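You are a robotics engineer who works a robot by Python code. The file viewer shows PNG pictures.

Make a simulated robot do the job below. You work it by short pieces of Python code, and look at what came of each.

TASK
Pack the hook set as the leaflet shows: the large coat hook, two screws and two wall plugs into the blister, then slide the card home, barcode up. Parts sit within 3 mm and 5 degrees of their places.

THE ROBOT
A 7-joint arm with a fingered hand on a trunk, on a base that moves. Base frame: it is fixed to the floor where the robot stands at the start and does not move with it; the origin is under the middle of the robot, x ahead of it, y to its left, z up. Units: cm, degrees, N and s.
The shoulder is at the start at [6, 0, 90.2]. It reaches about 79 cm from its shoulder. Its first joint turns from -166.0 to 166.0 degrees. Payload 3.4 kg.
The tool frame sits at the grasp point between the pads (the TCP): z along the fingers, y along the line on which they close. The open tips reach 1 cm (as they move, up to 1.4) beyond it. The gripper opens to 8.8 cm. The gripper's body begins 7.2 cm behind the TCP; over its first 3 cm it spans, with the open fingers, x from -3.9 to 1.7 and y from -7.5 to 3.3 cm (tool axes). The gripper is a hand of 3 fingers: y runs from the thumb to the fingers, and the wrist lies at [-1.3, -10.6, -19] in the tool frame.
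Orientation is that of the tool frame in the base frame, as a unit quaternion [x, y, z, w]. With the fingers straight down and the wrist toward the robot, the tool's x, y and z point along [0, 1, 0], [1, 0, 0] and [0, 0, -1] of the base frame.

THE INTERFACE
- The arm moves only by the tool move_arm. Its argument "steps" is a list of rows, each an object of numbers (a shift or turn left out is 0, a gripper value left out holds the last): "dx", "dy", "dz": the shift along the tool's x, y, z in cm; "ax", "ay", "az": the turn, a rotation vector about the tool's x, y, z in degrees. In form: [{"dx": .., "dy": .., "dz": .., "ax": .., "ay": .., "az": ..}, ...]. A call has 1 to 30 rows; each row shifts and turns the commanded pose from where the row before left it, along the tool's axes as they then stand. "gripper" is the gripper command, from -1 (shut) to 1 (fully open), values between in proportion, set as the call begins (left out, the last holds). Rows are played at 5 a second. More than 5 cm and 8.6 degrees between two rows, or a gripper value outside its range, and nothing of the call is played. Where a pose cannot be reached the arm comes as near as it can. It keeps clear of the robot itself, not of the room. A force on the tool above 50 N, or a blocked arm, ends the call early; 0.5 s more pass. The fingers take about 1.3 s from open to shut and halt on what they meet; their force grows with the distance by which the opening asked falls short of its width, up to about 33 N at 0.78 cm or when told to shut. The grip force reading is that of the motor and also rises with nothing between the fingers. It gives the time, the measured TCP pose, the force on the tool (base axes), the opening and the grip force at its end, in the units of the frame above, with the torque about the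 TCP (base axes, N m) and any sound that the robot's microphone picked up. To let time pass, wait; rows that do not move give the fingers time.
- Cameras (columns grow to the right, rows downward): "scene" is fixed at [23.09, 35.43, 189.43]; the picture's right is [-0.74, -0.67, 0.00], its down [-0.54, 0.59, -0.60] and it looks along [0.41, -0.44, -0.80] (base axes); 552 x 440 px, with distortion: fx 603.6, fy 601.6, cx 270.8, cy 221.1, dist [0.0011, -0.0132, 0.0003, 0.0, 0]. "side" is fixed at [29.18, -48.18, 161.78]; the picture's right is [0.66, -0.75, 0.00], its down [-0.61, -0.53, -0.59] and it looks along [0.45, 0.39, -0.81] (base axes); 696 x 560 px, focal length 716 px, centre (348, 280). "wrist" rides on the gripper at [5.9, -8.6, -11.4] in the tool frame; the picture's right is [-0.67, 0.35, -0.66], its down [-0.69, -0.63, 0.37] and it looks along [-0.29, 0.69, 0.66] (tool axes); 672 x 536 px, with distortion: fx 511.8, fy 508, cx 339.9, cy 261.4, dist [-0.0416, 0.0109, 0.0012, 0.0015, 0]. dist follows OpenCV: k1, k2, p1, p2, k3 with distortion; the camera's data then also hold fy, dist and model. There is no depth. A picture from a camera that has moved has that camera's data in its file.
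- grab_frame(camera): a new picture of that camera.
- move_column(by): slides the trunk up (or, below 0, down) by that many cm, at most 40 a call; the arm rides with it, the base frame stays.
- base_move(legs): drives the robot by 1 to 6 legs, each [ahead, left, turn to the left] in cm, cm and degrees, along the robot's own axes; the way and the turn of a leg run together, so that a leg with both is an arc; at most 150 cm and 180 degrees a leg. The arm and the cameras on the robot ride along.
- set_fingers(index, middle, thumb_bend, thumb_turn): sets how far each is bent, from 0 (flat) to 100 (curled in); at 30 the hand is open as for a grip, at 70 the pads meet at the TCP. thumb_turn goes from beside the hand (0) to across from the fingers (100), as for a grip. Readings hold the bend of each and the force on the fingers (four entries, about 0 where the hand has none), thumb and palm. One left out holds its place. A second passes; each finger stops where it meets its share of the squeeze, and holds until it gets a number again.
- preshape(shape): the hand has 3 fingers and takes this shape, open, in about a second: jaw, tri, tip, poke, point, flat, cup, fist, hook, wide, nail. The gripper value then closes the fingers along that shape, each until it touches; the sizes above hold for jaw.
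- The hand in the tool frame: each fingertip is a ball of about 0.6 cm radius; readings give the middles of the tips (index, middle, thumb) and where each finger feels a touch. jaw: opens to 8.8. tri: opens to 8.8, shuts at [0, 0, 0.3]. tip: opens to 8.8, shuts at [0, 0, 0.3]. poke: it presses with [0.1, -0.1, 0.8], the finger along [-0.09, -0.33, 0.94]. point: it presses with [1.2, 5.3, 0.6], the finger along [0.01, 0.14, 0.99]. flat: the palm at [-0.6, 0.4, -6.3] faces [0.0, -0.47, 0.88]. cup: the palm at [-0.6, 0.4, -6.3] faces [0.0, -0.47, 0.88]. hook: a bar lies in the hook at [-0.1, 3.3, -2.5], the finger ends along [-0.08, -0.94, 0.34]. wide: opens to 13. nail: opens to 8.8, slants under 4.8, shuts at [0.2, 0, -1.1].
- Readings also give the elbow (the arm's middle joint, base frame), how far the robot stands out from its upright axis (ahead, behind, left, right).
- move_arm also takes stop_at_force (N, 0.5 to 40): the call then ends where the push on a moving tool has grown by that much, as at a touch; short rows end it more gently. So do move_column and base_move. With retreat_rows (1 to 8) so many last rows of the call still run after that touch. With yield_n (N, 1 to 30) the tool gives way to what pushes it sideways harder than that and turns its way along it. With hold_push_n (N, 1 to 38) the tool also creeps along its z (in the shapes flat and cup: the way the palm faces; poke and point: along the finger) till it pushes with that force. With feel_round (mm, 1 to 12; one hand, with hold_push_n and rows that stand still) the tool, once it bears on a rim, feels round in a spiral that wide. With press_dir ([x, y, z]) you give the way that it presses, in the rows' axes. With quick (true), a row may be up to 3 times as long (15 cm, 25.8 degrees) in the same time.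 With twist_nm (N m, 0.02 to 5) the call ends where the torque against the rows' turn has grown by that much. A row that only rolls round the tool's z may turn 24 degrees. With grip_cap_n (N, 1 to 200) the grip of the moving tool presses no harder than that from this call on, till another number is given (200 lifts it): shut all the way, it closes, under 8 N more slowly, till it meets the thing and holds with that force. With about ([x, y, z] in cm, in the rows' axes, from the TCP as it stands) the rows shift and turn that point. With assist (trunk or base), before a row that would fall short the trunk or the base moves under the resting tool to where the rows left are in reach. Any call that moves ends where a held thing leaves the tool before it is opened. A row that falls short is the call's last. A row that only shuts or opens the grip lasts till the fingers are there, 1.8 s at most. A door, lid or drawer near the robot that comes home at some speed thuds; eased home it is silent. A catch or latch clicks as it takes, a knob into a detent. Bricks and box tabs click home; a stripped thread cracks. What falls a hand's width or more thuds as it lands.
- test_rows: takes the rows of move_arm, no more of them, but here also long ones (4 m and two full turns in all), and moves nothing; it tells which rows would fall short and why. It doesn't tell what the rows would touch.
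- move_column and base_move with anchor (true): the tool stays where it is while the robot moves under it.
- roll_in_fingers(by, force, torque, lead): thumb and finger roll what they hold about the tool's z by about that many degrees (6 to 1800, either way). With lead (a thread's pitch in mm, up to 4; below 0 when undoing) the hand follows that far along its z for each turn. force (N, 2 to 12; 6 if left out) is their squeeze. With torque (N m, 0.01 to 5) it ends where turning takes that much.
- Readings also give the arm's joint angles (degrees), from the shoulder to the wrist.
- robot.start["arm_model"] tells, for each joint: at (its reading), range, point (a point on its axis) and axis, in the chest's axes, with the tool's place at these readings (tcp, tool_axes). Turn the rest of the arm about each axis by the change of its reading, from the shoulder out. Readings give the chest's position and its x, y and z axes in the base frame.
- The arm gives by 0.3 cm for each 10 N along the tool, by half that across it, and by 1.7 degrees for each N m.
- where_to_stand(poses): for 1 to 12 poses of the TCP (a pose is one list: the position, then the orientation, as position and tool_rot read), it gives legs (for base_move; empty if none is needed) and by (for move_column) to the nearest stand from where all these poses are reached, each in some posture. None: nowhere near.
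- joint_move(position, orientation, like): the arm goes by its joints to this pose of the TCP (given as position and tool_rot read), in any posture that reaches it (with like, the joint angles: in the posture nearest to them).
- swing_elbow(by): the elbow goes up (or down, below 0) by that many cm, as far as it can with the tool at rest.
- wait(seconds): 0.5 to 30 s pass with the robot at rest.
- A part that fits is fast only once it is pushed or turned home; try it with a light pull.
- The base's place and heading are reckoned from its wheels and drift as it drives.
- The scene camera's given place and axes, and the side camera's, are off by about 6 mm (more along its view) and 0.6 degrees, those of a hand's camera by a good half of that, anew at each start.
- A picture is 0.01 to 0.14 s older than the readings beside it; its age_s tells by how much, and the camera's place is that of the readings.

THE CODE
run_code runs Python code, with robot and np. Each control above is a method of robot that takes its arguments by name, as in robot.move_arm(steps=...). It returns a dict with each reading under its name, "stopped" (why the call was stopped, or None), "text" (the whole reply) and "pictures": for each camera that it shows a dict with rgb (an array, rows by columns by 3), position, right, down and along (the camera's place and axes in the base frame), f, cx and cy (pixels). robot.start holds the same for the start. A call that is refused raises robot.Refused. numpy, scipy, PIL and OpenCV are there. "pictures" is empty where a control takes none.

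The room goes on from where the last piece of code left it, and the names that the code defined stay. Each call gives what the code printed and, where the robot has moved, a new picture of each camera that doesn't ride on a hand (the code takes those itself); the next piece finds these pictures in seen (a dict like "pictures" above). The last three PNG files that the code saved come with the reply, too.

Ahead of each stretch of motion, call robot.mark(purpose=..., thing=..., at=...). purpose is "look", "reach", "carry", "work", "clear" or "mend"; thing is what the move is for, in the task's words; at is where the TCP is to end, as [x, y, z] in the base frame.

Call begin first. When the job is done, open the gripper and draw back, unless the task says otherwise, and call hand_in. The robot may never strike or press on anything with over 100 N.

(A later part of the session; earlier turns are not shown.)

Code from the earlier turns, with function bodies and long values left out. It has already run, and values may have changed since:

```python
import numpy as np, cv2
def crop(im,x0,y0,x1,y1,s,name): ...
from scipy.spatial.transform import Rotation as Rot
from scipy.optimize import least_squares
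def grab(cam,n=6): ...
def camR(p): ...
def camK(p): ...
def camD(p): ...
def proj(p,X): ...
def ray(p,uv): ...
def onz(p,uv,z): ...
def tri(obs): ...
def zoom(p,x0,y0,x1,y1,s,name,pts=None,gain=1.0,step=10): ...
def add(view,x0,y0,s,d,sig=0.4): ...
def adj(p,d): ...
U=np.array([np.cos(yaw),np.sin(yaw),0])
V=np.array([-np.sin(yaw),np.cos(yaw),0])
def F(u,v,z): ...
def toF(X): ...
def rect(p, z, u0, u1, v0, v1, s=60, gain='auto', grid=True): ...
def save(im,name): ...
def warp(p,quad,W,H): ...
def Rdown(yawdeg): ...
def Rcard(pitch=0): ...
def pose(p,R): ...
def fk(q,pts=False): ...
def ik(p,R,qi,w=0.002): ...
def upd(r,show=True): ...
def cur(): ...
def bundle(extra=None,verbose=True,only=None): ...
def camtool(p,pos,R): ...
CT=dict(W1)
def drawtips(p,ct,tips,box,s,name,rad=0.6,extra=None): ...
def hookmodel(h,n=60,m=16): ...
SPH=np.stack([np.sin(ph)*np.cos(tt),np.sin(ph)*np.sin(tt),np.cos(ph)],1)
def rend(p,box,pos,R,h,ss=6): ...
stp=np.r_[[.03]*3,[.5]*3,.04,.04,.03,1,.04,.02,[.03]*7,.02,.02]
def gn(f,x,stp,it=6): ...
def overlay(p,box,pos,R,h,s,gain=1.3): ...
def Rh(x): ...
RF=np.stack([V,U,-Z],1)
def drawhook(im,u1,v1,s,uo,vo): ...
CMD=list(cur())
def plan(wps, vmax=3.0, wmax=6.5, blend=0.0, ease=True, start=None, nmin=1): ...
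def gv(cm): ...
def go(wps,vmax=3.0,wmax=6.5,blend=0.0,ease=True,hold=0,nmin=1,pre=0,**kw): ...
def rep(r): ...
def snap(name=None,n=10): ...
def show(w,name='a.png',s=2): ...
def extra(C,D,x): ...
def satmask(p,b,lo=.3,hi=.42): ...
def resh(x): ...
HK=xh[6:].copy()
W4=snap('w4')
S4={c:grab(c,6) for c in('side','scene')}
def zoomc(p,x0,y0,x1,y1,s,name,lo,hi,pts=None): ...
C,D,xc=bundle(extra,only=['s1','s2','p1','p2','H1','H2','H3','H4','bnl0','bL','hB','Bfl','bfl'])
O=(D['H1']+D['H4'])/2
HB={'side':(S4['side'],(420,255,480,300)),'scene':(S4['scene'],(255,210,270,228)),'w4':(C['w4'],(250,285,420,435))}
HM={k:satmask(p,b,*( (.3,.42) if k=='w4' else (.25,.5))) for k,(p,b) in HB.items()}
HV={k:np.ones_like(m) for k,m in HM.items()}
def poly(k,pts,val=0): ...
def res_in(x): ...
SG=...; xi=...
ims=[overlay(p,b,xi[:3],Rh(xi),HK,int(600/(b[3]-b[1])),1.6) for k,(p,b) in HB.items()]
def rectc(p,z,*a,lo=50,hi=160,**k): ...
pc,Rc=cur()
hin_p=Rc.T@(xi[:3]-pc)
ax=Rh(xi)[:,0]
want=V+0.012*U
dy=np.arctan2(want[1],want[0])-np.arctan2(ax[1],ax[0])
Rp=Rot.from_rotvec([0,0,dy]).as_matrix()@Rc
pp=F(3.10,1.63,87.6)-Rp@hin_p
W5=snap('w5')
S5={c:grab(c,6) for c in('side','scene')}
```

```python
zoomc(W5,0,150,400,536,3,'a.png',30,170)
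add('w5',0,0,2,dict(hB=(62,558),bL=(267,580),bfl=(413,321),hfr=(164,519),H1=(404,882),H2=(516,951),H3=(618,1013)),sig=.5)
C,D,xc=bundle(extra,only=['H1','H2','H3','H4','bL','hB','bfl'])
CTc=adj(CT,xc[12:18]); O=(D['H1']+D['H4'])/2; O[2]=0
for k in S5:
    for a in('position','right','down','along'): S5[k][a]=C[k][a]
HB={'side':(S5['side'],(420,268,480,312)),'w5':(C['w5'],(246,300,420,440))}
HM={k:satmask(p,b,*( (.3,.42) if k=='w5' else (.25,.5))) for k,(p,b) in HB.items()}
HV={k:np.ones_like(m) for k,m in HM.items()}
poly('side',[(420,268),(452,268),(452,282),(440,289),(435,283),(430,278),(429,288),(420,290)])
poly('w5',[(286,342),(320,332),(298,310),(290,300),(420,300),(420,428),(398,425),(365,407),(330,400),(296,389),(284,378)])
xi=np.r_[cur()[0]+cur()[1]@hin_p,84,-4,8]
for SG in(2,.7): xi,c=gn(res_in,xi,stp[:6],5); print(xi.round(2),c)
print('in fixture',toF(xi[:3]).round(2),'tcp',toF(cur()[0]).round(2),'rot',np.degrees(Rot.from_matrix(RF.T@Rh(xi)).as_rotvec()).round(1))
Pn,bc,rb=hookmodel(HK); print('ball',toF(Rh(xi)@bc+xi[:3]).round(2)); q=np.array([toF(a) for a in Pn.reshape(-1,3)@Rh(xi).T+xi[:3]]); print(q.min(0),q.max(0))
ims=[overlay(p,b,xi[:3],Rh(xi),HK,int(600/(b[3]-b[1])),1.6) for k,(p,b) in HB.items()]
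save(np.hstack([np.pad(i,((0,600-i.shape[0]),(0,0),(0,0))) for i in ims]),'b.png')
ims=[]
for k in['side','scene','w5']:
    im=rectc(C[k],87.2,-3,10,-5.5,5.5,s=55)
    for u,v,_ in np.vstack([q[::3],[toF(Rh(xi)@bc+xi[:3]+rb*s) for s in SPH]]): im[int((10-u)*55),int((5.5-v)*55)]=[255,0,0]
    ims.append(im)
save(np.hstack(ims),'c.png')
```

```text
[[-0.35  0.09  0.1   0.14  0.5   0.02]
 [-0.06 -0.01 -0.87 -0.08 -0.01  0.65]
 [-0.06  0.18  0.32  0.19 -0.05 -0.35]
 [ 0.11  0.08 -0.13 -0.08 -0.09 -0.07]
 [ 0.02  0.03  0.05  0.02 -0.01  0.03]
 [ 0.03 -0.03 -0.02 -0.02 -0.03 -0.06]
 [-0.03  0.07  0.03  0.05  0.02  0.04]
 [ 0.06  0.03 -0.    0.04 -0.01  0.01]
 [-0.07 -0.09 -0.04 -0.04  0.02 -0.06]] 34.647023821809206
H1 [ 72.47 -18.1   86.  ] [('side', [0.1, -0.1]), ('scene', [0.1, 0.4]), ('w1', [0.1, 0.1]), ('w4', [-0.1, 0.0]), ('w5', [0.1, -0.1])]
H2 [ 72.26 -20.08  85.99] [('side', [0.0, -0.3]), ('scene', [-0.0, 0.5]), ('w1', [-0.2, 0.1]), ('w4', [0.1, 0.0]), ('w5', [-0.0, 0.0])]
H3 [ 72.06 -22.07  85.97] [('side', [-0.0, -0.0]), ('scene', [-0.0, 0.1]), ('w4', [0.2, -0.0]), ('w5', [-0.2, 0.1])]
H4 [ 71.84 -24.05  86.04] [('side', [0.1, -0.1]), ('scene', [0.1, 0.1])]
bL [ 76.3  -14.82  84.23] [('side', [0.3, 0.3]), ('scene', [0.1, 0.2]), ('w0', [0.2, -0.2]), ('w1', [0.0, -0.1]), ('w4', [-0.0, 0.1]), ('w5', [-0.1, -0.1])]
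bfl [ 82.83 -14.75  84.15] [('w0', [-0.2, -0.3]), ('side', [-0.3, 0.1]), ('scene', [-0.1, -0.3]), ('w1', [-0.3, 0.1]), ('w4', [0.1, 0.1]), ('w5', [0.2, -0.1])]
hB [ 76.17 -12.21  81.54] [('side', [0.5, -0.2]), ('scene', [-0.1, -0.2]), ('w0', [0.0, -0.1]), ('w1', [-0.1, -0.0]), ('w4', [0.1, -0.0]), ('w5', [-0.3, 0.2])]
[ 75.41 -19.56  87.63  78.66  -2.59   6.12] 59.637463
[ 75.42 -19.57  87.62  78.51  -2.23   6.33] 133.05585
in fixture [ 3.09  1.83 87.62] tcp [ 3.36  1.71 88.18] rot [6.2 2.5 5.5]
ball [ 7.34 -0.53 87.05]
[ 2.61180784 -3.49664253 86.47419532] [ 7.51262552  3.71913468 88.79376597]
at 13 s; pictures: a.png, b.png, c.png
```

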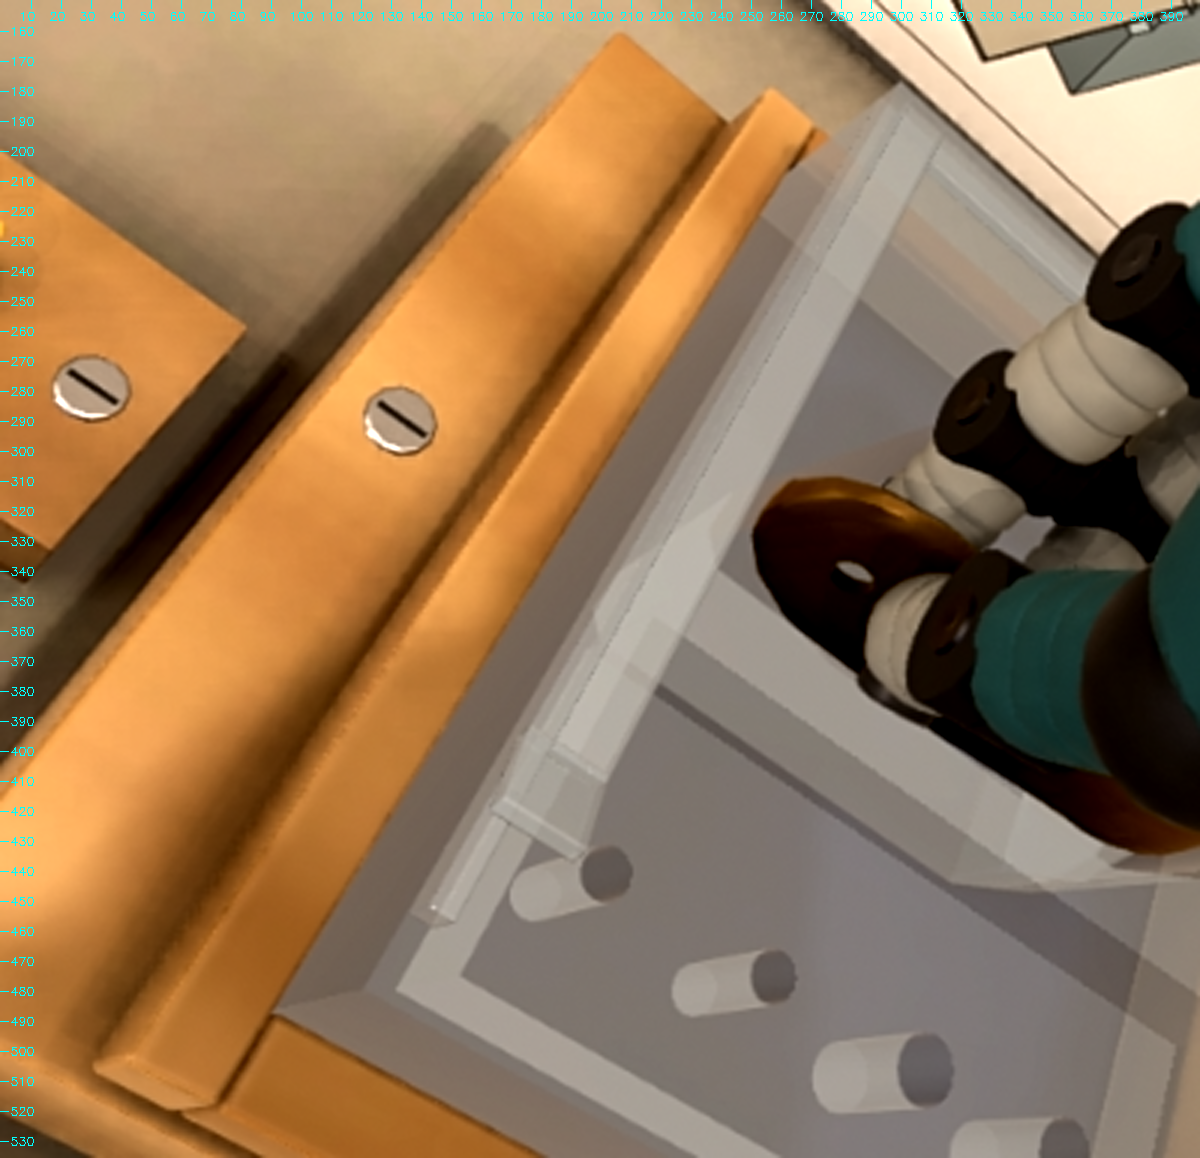

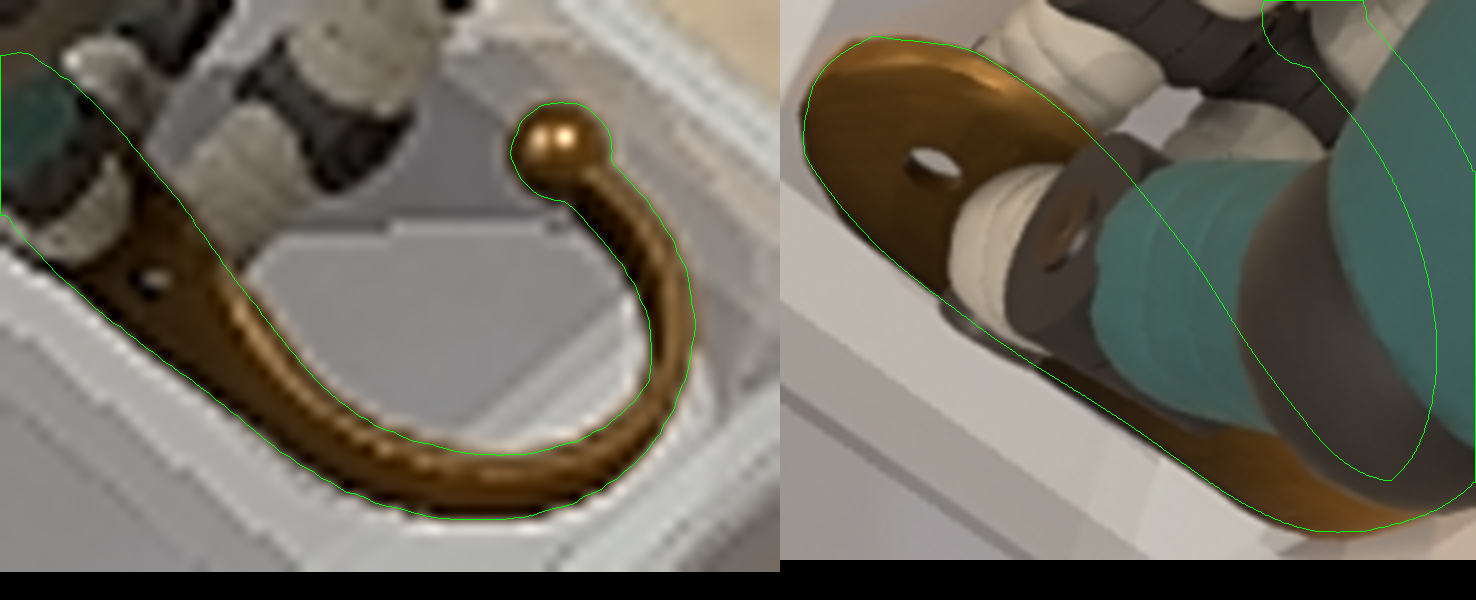

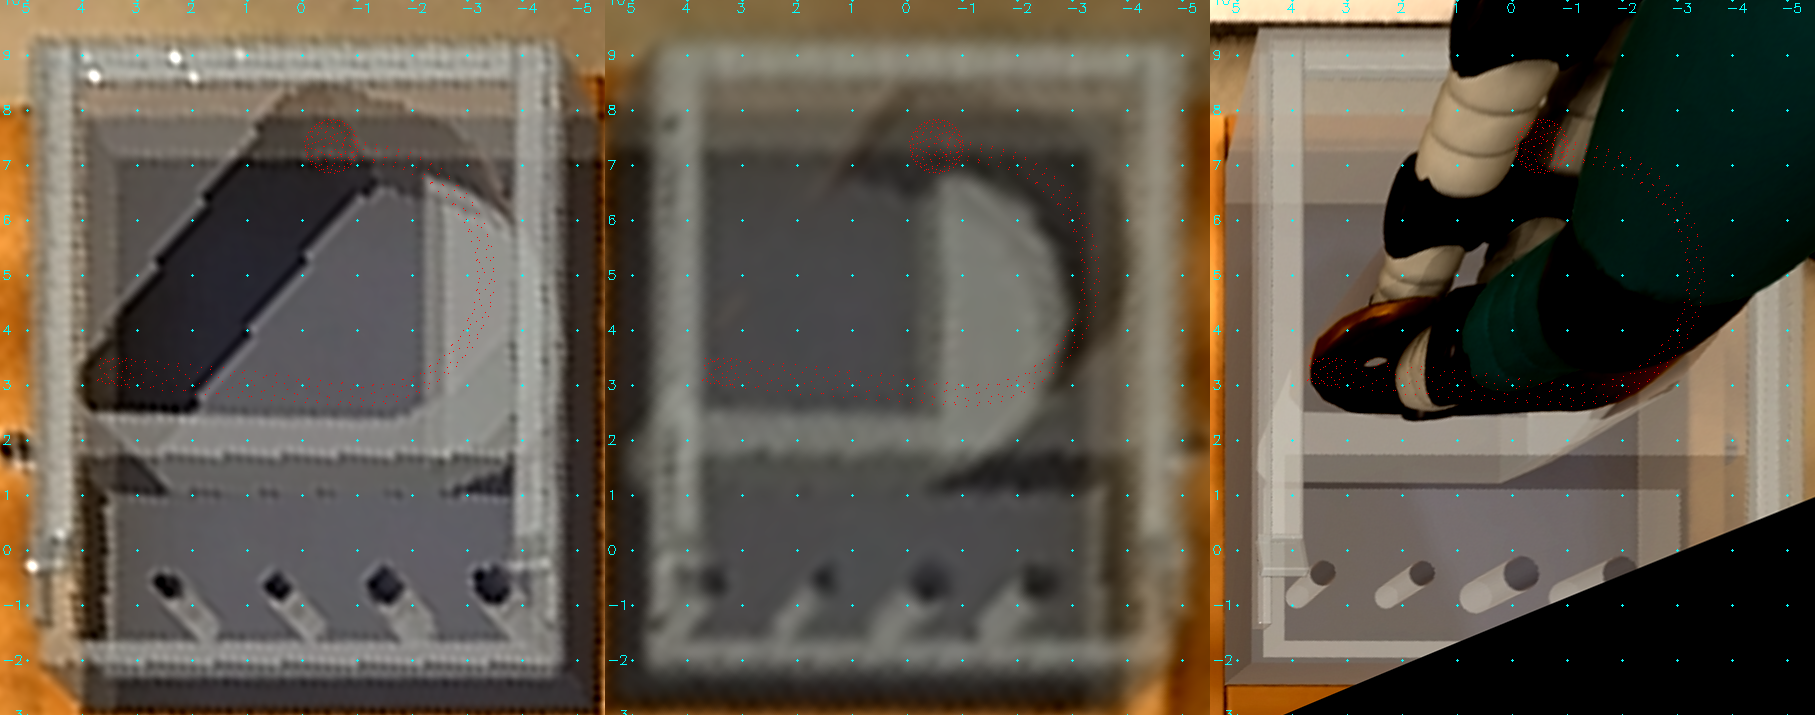

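```python
pc,Rc=cur(); hin_p=Rc.T@(xi[:3]-pc)
Rp=Rot.from_rotvec([0,0,np.radians(3.7)]).as_matrix()@Rc
pp=F(3.08,1.68,87.45)-Rp@hin_p; print(toF(pp))
CMD[:]=cur()
r=go([(pp,Rp)],vmax=.2,wmax=2,stop_at_force=3,hold=2,grip_cap_n=8)
W6=snap('w6')
S6={c:grab(c,6) for c in('side','scene')}
for k in S6:
    for a in('position','right','down','along'): S6[k][a]=C[k][a]
def pnp(w,obs,D=None,prior=(.08,.15)):
    D=D or globals()['D']; base=adj(w,xc[12:18]); X=np.array([D[k] for k in obs]); uv=np.array(list(obs.values()),float)
    f=lambda d:np.r_[((proj(adj(base,d),X)-uv)/.4).ravel(),d[:3]/prior[0],d[3:]/prior[1]]
    s=least_squares(f,np.zeros(6),loss='soft_l1'); print('pnp',s.x.round(2),(s.fun[:-6]*.4).round(1)); return adj(base,s.x)
c6=adj(W6,xc[12:18])
zoom(c6,0,150,450,536,3,'a.png',gain=1.5,pts=proj(c6,[D[k] for k in('hB','bL','H1','H2','H3','bfl')]))
zoom(S6['side'],375,230,505,345,9,'b.png',gain=1.5)
```

```text
[ 3.35488329  1.5705438  88.01023013]
stopped None t 14.4 pos [ 75.66 -19.88  87.98] F [ 3.36  1.55 87.98] err [ 0.01 -0.02 -0.03] [-0.   -0.01 -0.12]
{'wrist_force': [0.7, -0.6, -0.3], 'mean force': [0.14, -0.19, -0.56], 'torque': [0.04, 0.01, 0.0], 'finger_gap': 0.0, 'grasp_force': 7.8, 'shape': 'jaw', 'bend': [70.0, 70.0, 70.0, 100.0], 'finger forces': [6.2, 2.4, 0.0, 0.1, 8.6, 0.0], 'fingertips': [[0.4, 0.45, 0.36], [-0.94, 0.45, 0.25], [0.11, -0.63, 0.22]], 'touch': [[0.52, 0.2, 0.32], [-0.91, 0.11, 0.28], [0.11, -0.17, 0.34]], 'joint angles': [27.0, 39.1, 6.7, 59.7, 7.3, 45.8, -19.0], 'elbow': [36.0, -8.27, 108.17], "joints allow a turn about the tool's z of": [70.0, -30.0], 'chest position': [12.84, 0.09, 90.23]}
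at 14 s; pictures: scene, side, a.png, b.png
```

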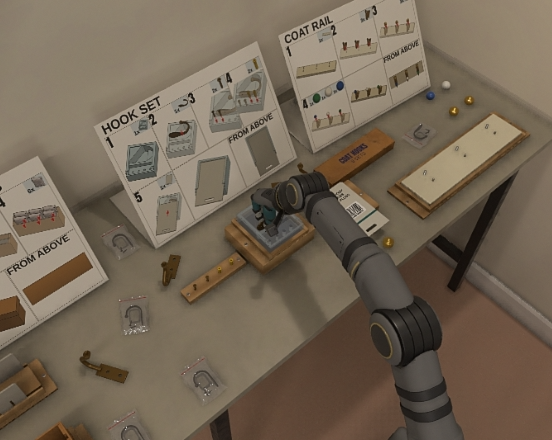

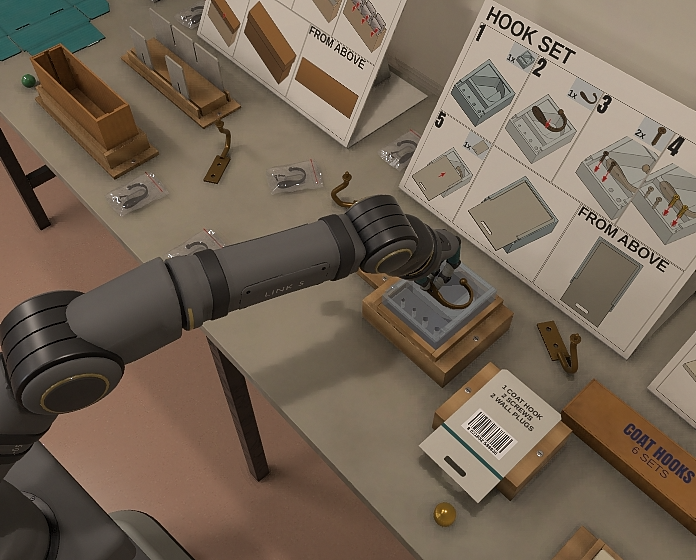

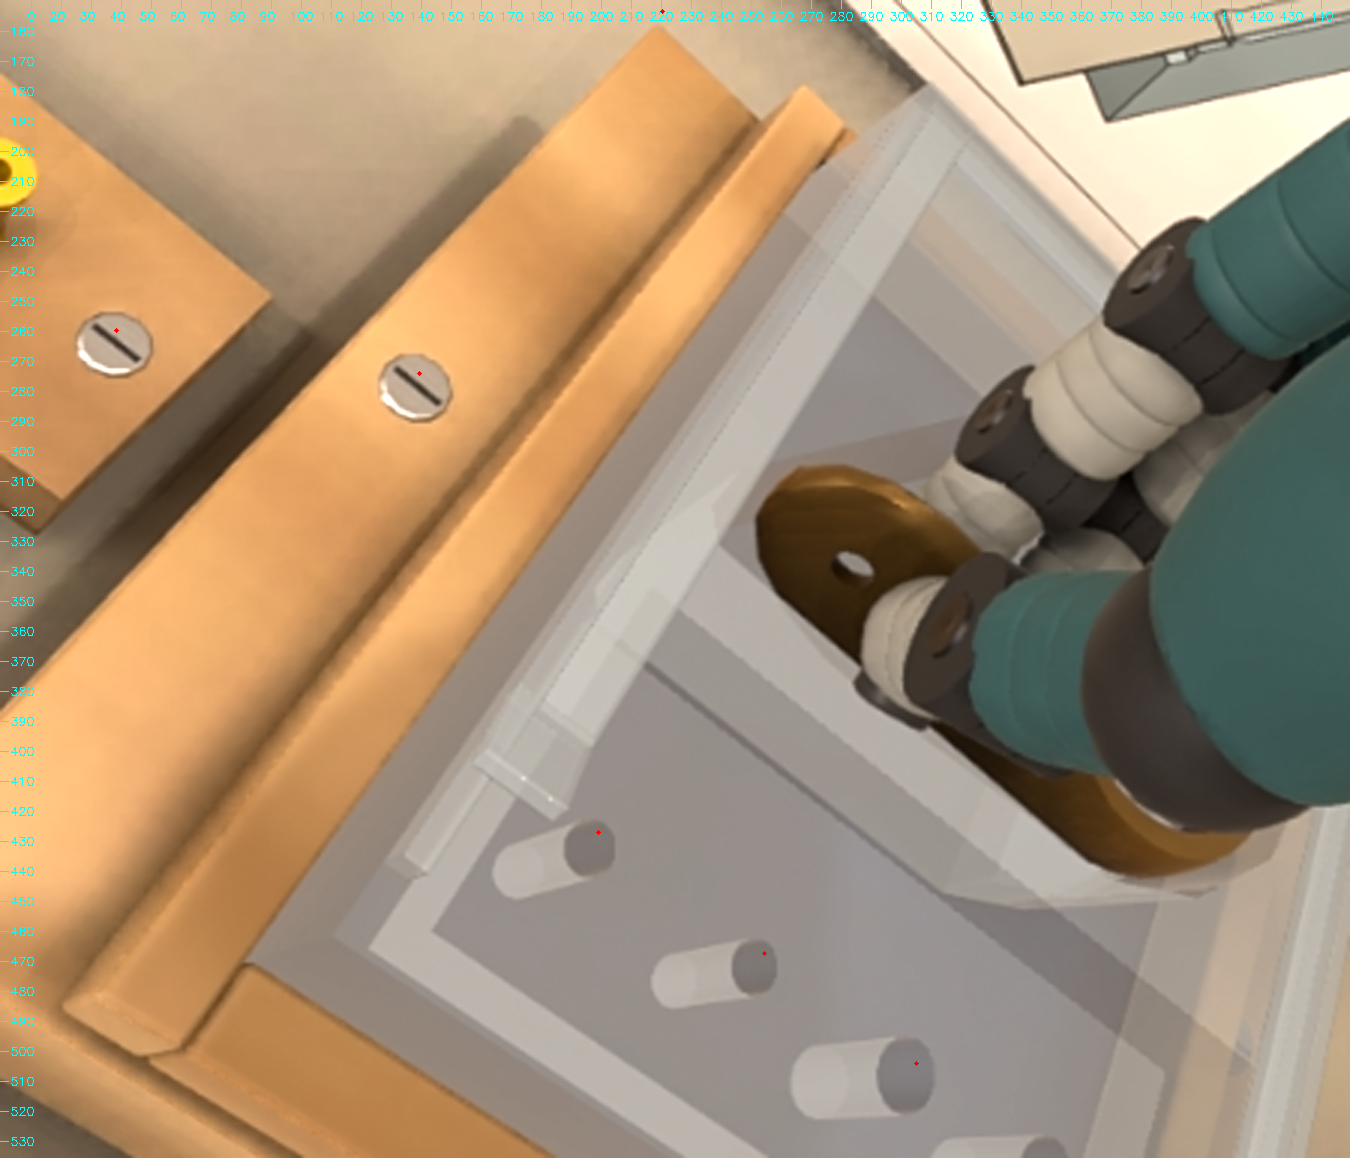

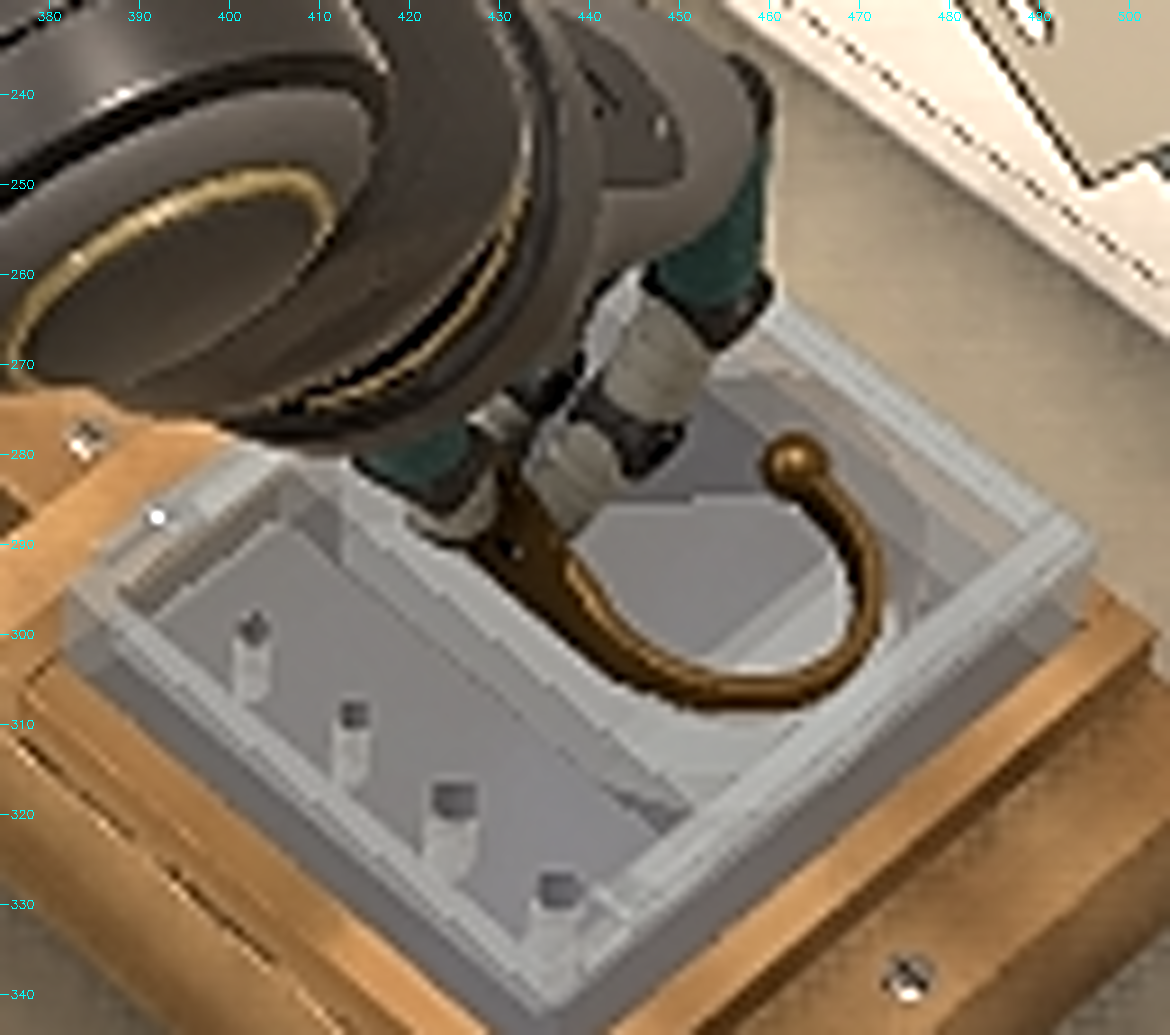

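```python
def px(x0,y0,s,d): return {k:(X/s+x0-.5,Y/s+y0-.5) for k,(X,Y) in d.items()}
c6=pnp(W6,px(0,150,3,dict(hB=(116,343),bL=(417,386),bfl=(659,25),hfr=(273,296),hnr=(61,499))))
print([toF(onz(c6,uv,86.0)).round(2) for uv in px(0,150,3,dict(a=(590,848),b=(755,967),c=(906,1075))).values()])
HB={'side':(S6['side'],(420,268,480,312)),'w5':(c6,(246,300,420,445))}
HM={k:satmask(p,b,*( (.3,.42) if k=='w5' else (.25,.5))) for k,(p,b) in HB.items()}
HV={k:np.ones_like(m) for k,m in HM.items()}
poly('side',[(420,268),(452,268),(452,282),(440,289),(435,283),(430,278),(429,289),(420,291)])
poly('w5',[(286,342),(320,332),(303,310),(296,300),(420,300),(420,428),(398,428),(365,410),(330,402),(296,391),(282,378)])
for SG in(2,.7): xi,c=gn(res_in,xi,stp[:6],5); print(xi.round(2),c)
print('in fixture',toF(xi[:3]).round(2),'tcp',toF(cur()[0]).round(2),'rot',np.degrees(Rot.from_matrix(RF.T@Rh(xi)).as_rotvec()).round(1))
Pn,bc,rb=hookmodel(HK); print('ball',toF(Rh(xi)@bc+xi[:3]).round(2)); q=np.array([toF(a) for a in Pn.reshape(-1,3)@Rh(xi).T+xi[:3]]); print(q.min(0),q.max(0))
ims=[overlay(p,b,xi[:3],Rh(xi),HK,int(600/(b[3]-b[1])),1.6) for k,(p,b) in HB.items()]
save(np.hstack([np.pad(i,((0,600-i.shape[0]),(0,0),(0,0))) for i in ims]),'b.png')
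```

```text
pnp [ 0.05 -0.09 -0.08 -0.18 -0.03 -0.01] [-0.2  0.2 -0.   0.   0.2 -0.2 -0.1 -0.   0.2 -0. ]
[array([-4.00e-02,  3.01e+00,  8.60e+01]), array([-4.00e-02,  1.04e+00,  8.60e+01]), array([-4.0e-02, -9.3e-01,  8.6e+01])]
[ 75.42 -19.62  87.4   78.03  -3.97   3.99] 45.102753
[ 75.44 -19.63  87.38  77.94  -3.81   4.52] 123.15837
in fixture [ 3.12  1.77 87.38] tcp [ 3.36  1.55 87.98] rot [4.3 4.  6. ]
ball [ 7.36 -0.63 86.89]
[ 2.61930974 -3.57843115 86.23636965] [ 7.52331489  3.65675675 88.56502076]
at 14 s; pictures: b.png
```

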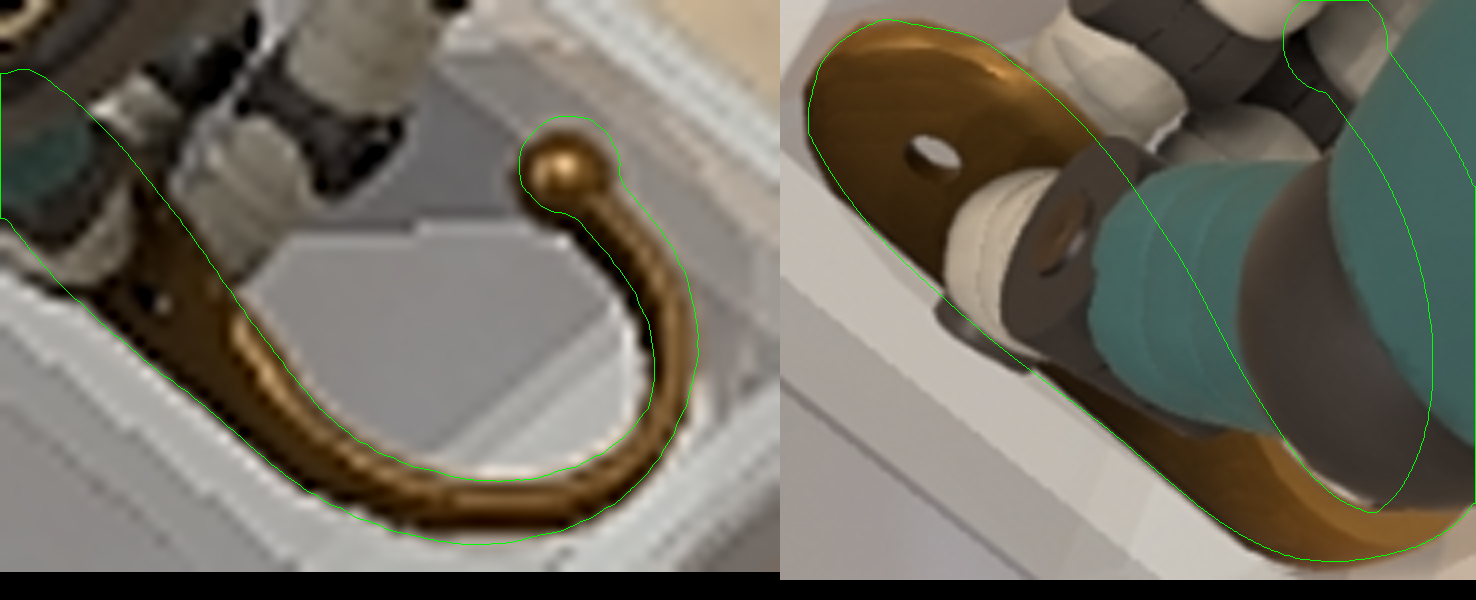

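```python
pc,Rc=cur(); hin_p=Rc.T@(xi[:3]-pc)
Rp=Rot.from_rotvec([0,0,np.radians(4.5)]).as_matrix()@Rc
pp=F(3.14,1.74,87.33)-Rp@hin_p; print(toF(pp))
CMD[:]=cur()
r=go([(pp,Rp)],vmax=.2,wmax=2,stop_at_force=3,hold=1)
def fixed():
    S={c:grab(c,6) for c in('side','scene')}
    for k in S:
        for a in('position','right','down','along'): S[k][a]=C[k][a]
    return S
W7=snap(); S7=fixed()
c7=adj(W7,xc[12:18])
zoom(c7,0,150,450,536,3,'a.png',gain=1.5,pts=proj(c7,[D[k] for k in('hB','bL','H1','H2','H3','bfl')]))
zoom(S7['side'],375,230,505,345,9,'b.png',gain=1.5)
```

```text
[ 3.40327944  1.53867866 87.93354736]
stopped None t 16.1 pos [ 75.7  -19.89  87.95] F [ 3.4   1.54 87.95] err [0.   0.   0.02] [-0.17 -0.   -0.2 ]
{'wrist_force': [0.2, -0.6, 0.5], 'torque': [-0.02, 0.04, -0.02], 'finger_gap': 0.01, 'grasp_force': 8.2, 'shape': 'jaw', 'bend': [70.0, 70.0, 69.0, 100.0], 'finger forces': [5.4, 2.9, 0.1, 0.0, 9.2, 0.0], 'fingertips': [[0.51, 0.53, 0.47], [-0.9, 0.64, 0.32], [0.11, -0.63, 0.22]], 'touch': [[0.54, 0.17, 0.32], [-0.86, 0.17, 0.31], [0.17, -0.31, 0.42]], 'joint angles': [29.0, 40.5, 9.1, 57.7, 8.8, 47.5, -24.5], 'elbow': [36.11, -8.85, 107.56], "joints allow a turn about the tool's z of": [70.0, -30.0], 'chest position': [12.83, 0.1, 90.23]}
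at 16 s; pictures: scene, side, a.png, b.png
```

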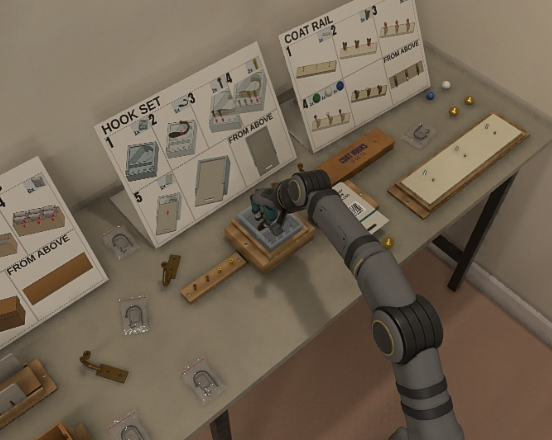

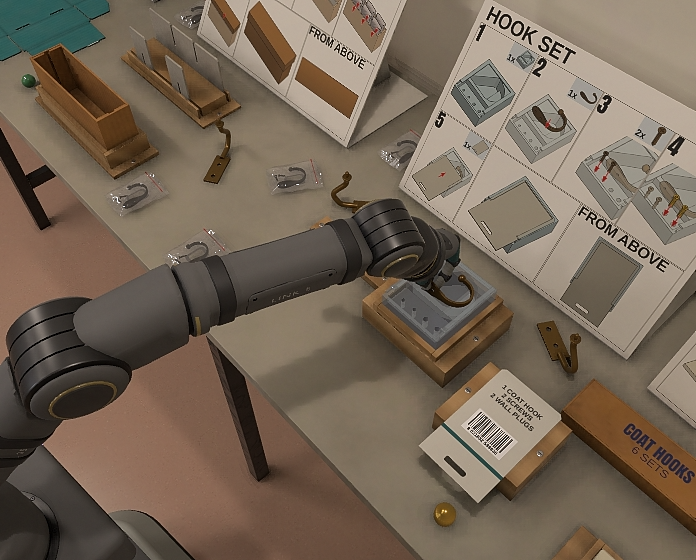

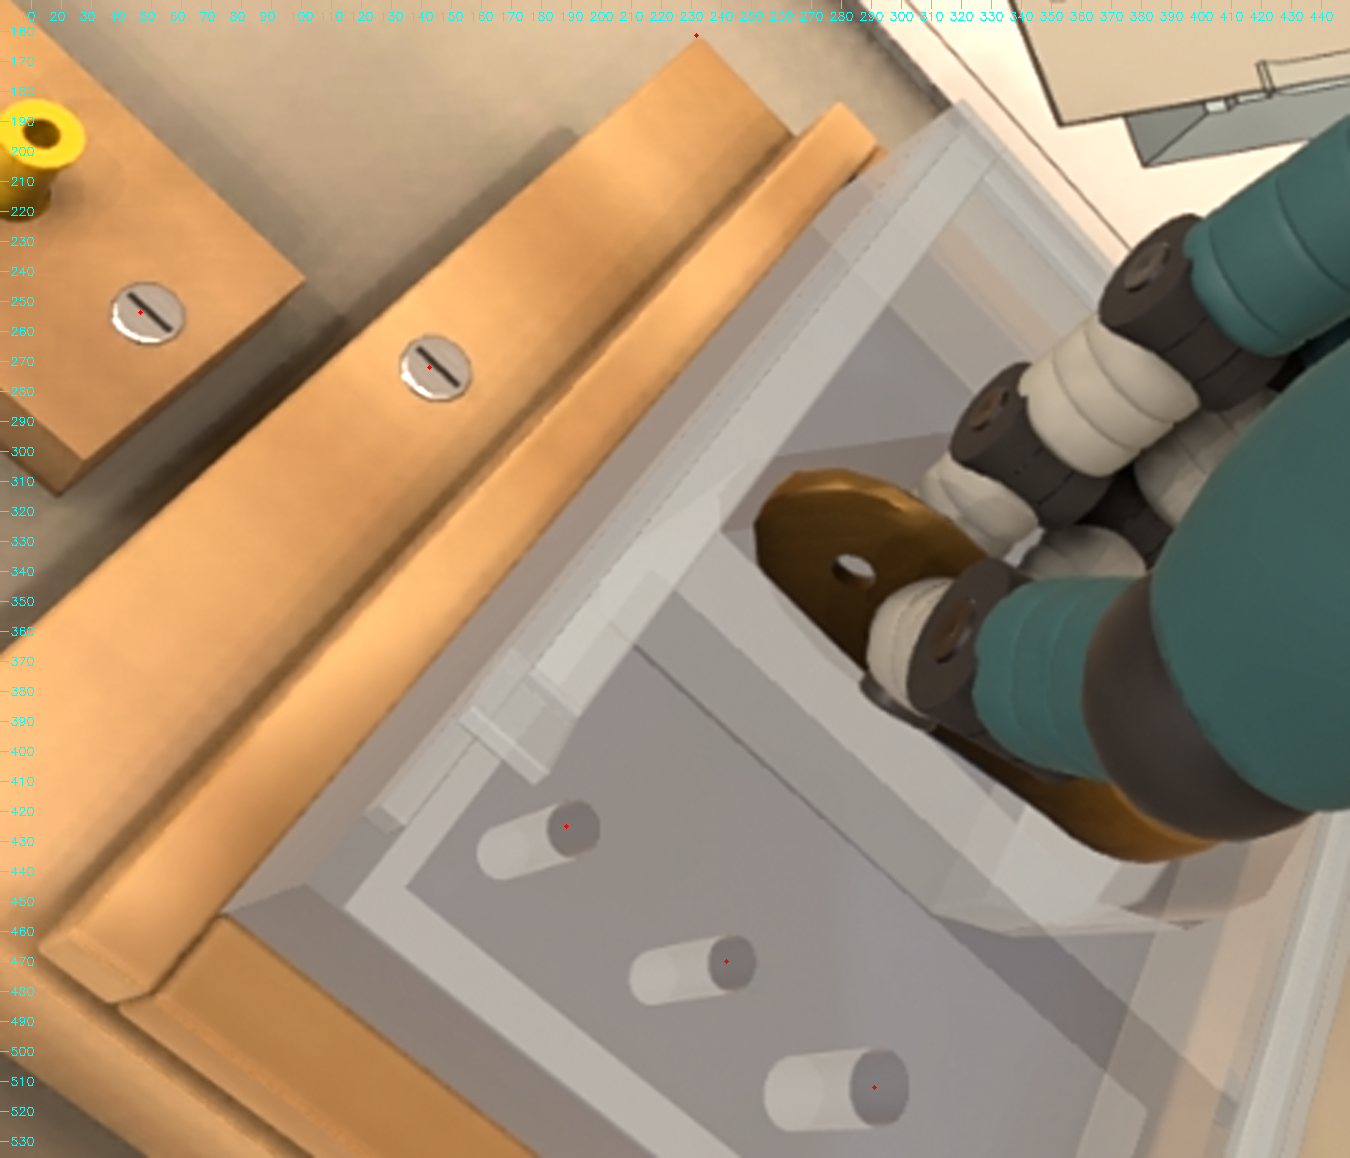

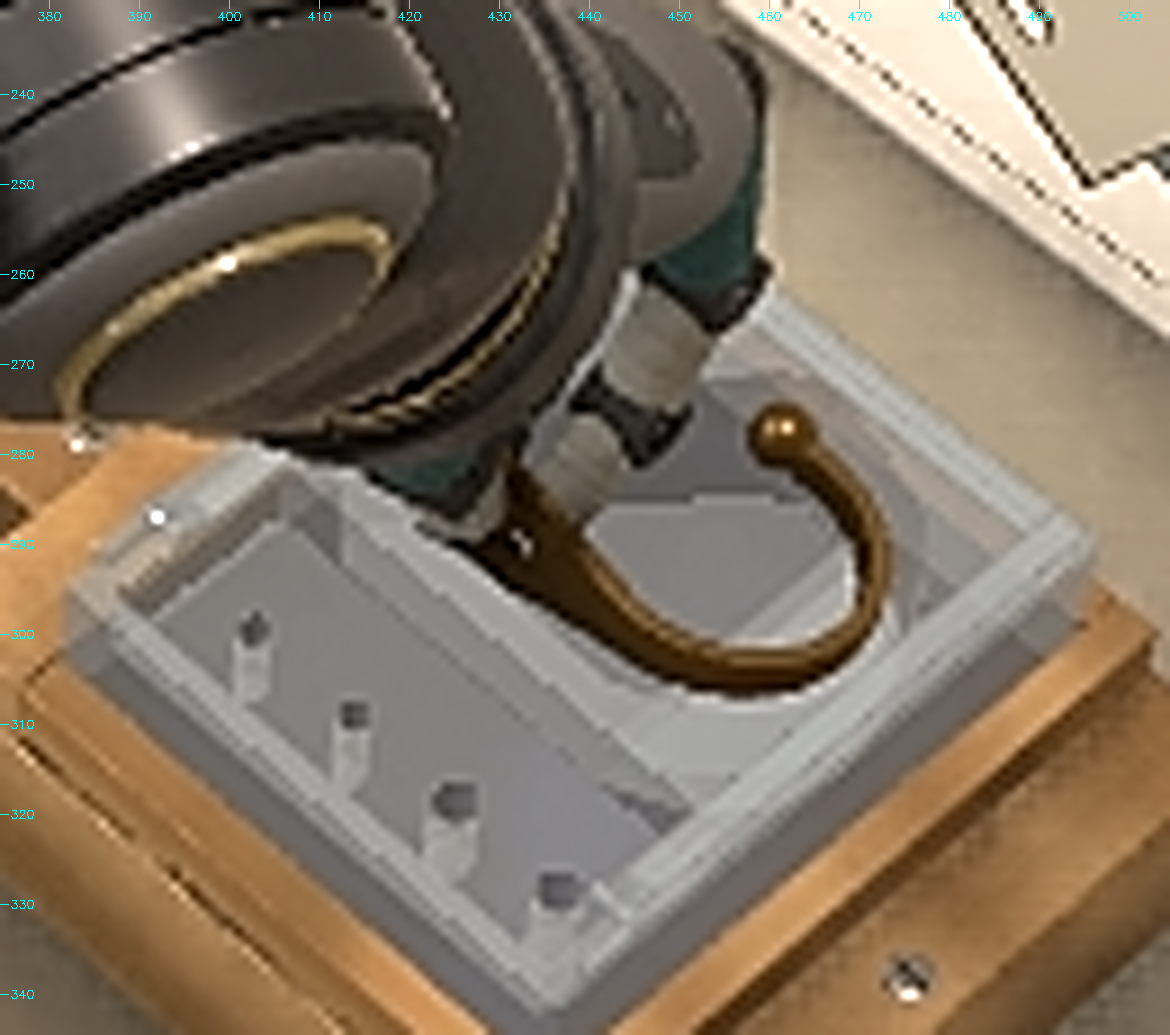

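```python
pc,Rc=cur()
robot.mark(purpose='clear',thing='large coat hook',at=[float(a) for a in pc+[0,0,4]])
rows=[{'dz':-.08},{'dz':-.1},{'dz':-.1},{'dz':-.2},{'dz':-.6},{'dz':-1.2},{'dz':-1.2},{'dz':-.6}]
r=upd(robot.move_arm(steps=rows,gripper=gv(1.3)),show=False); CMD[:]=cur(); rep(r)
W8=snap(); S8=fixed()
c8=adj(W8,xc[12:18])
zoom(c8,0,180,450,536,3,'a.png',gain=1.5,pts=proj(c8,[D[k] for k in('hB','bL','H1','H2','H3','bfl')]))
zoom(S8['side'],375,230,505,345,9,'b.png',gain=1.5)
zoom(S8['scene'],230,180,310,255,12,'c.png',gain=1.8)
```

```text
stopped None t 19.0 pos [ 75.69 -19.85  91.88] F [ 3.39  1.58 91.88] err [0. 0. 0.] [0. 0. 0.]
{'wrist_force': [-0.2, 0.2, 0.2], 'torque': [0.0, 0.02, 0.01], 'finger_gap': 1.27, 'grasp_force': 0.0, 'shape': 'jaw', 'bend': [64.0, 64.0, 64.0, 100.0], 'finger forces': [0.0, 0.0, 0.0, 0.0, 0.0, 0.0], 'fingertips': [[0.48, 1.27, 0.37], [-0.83, 1.29, 0.43], [0.0, -1.38, 0.29]], 'joint angles': [28.1, 40.7, 8.5, 50.0, 8.1, 54.9, -22.7], 'elbow': [36.45, -8.34, 107.98], "joints allow a turn about the tool's z of": [70.0, -20.0], 'chest position': [12.83, 0.1, 90.23]}
at 19 s; pictures: scene, side, a.png, b.png, c.png
```

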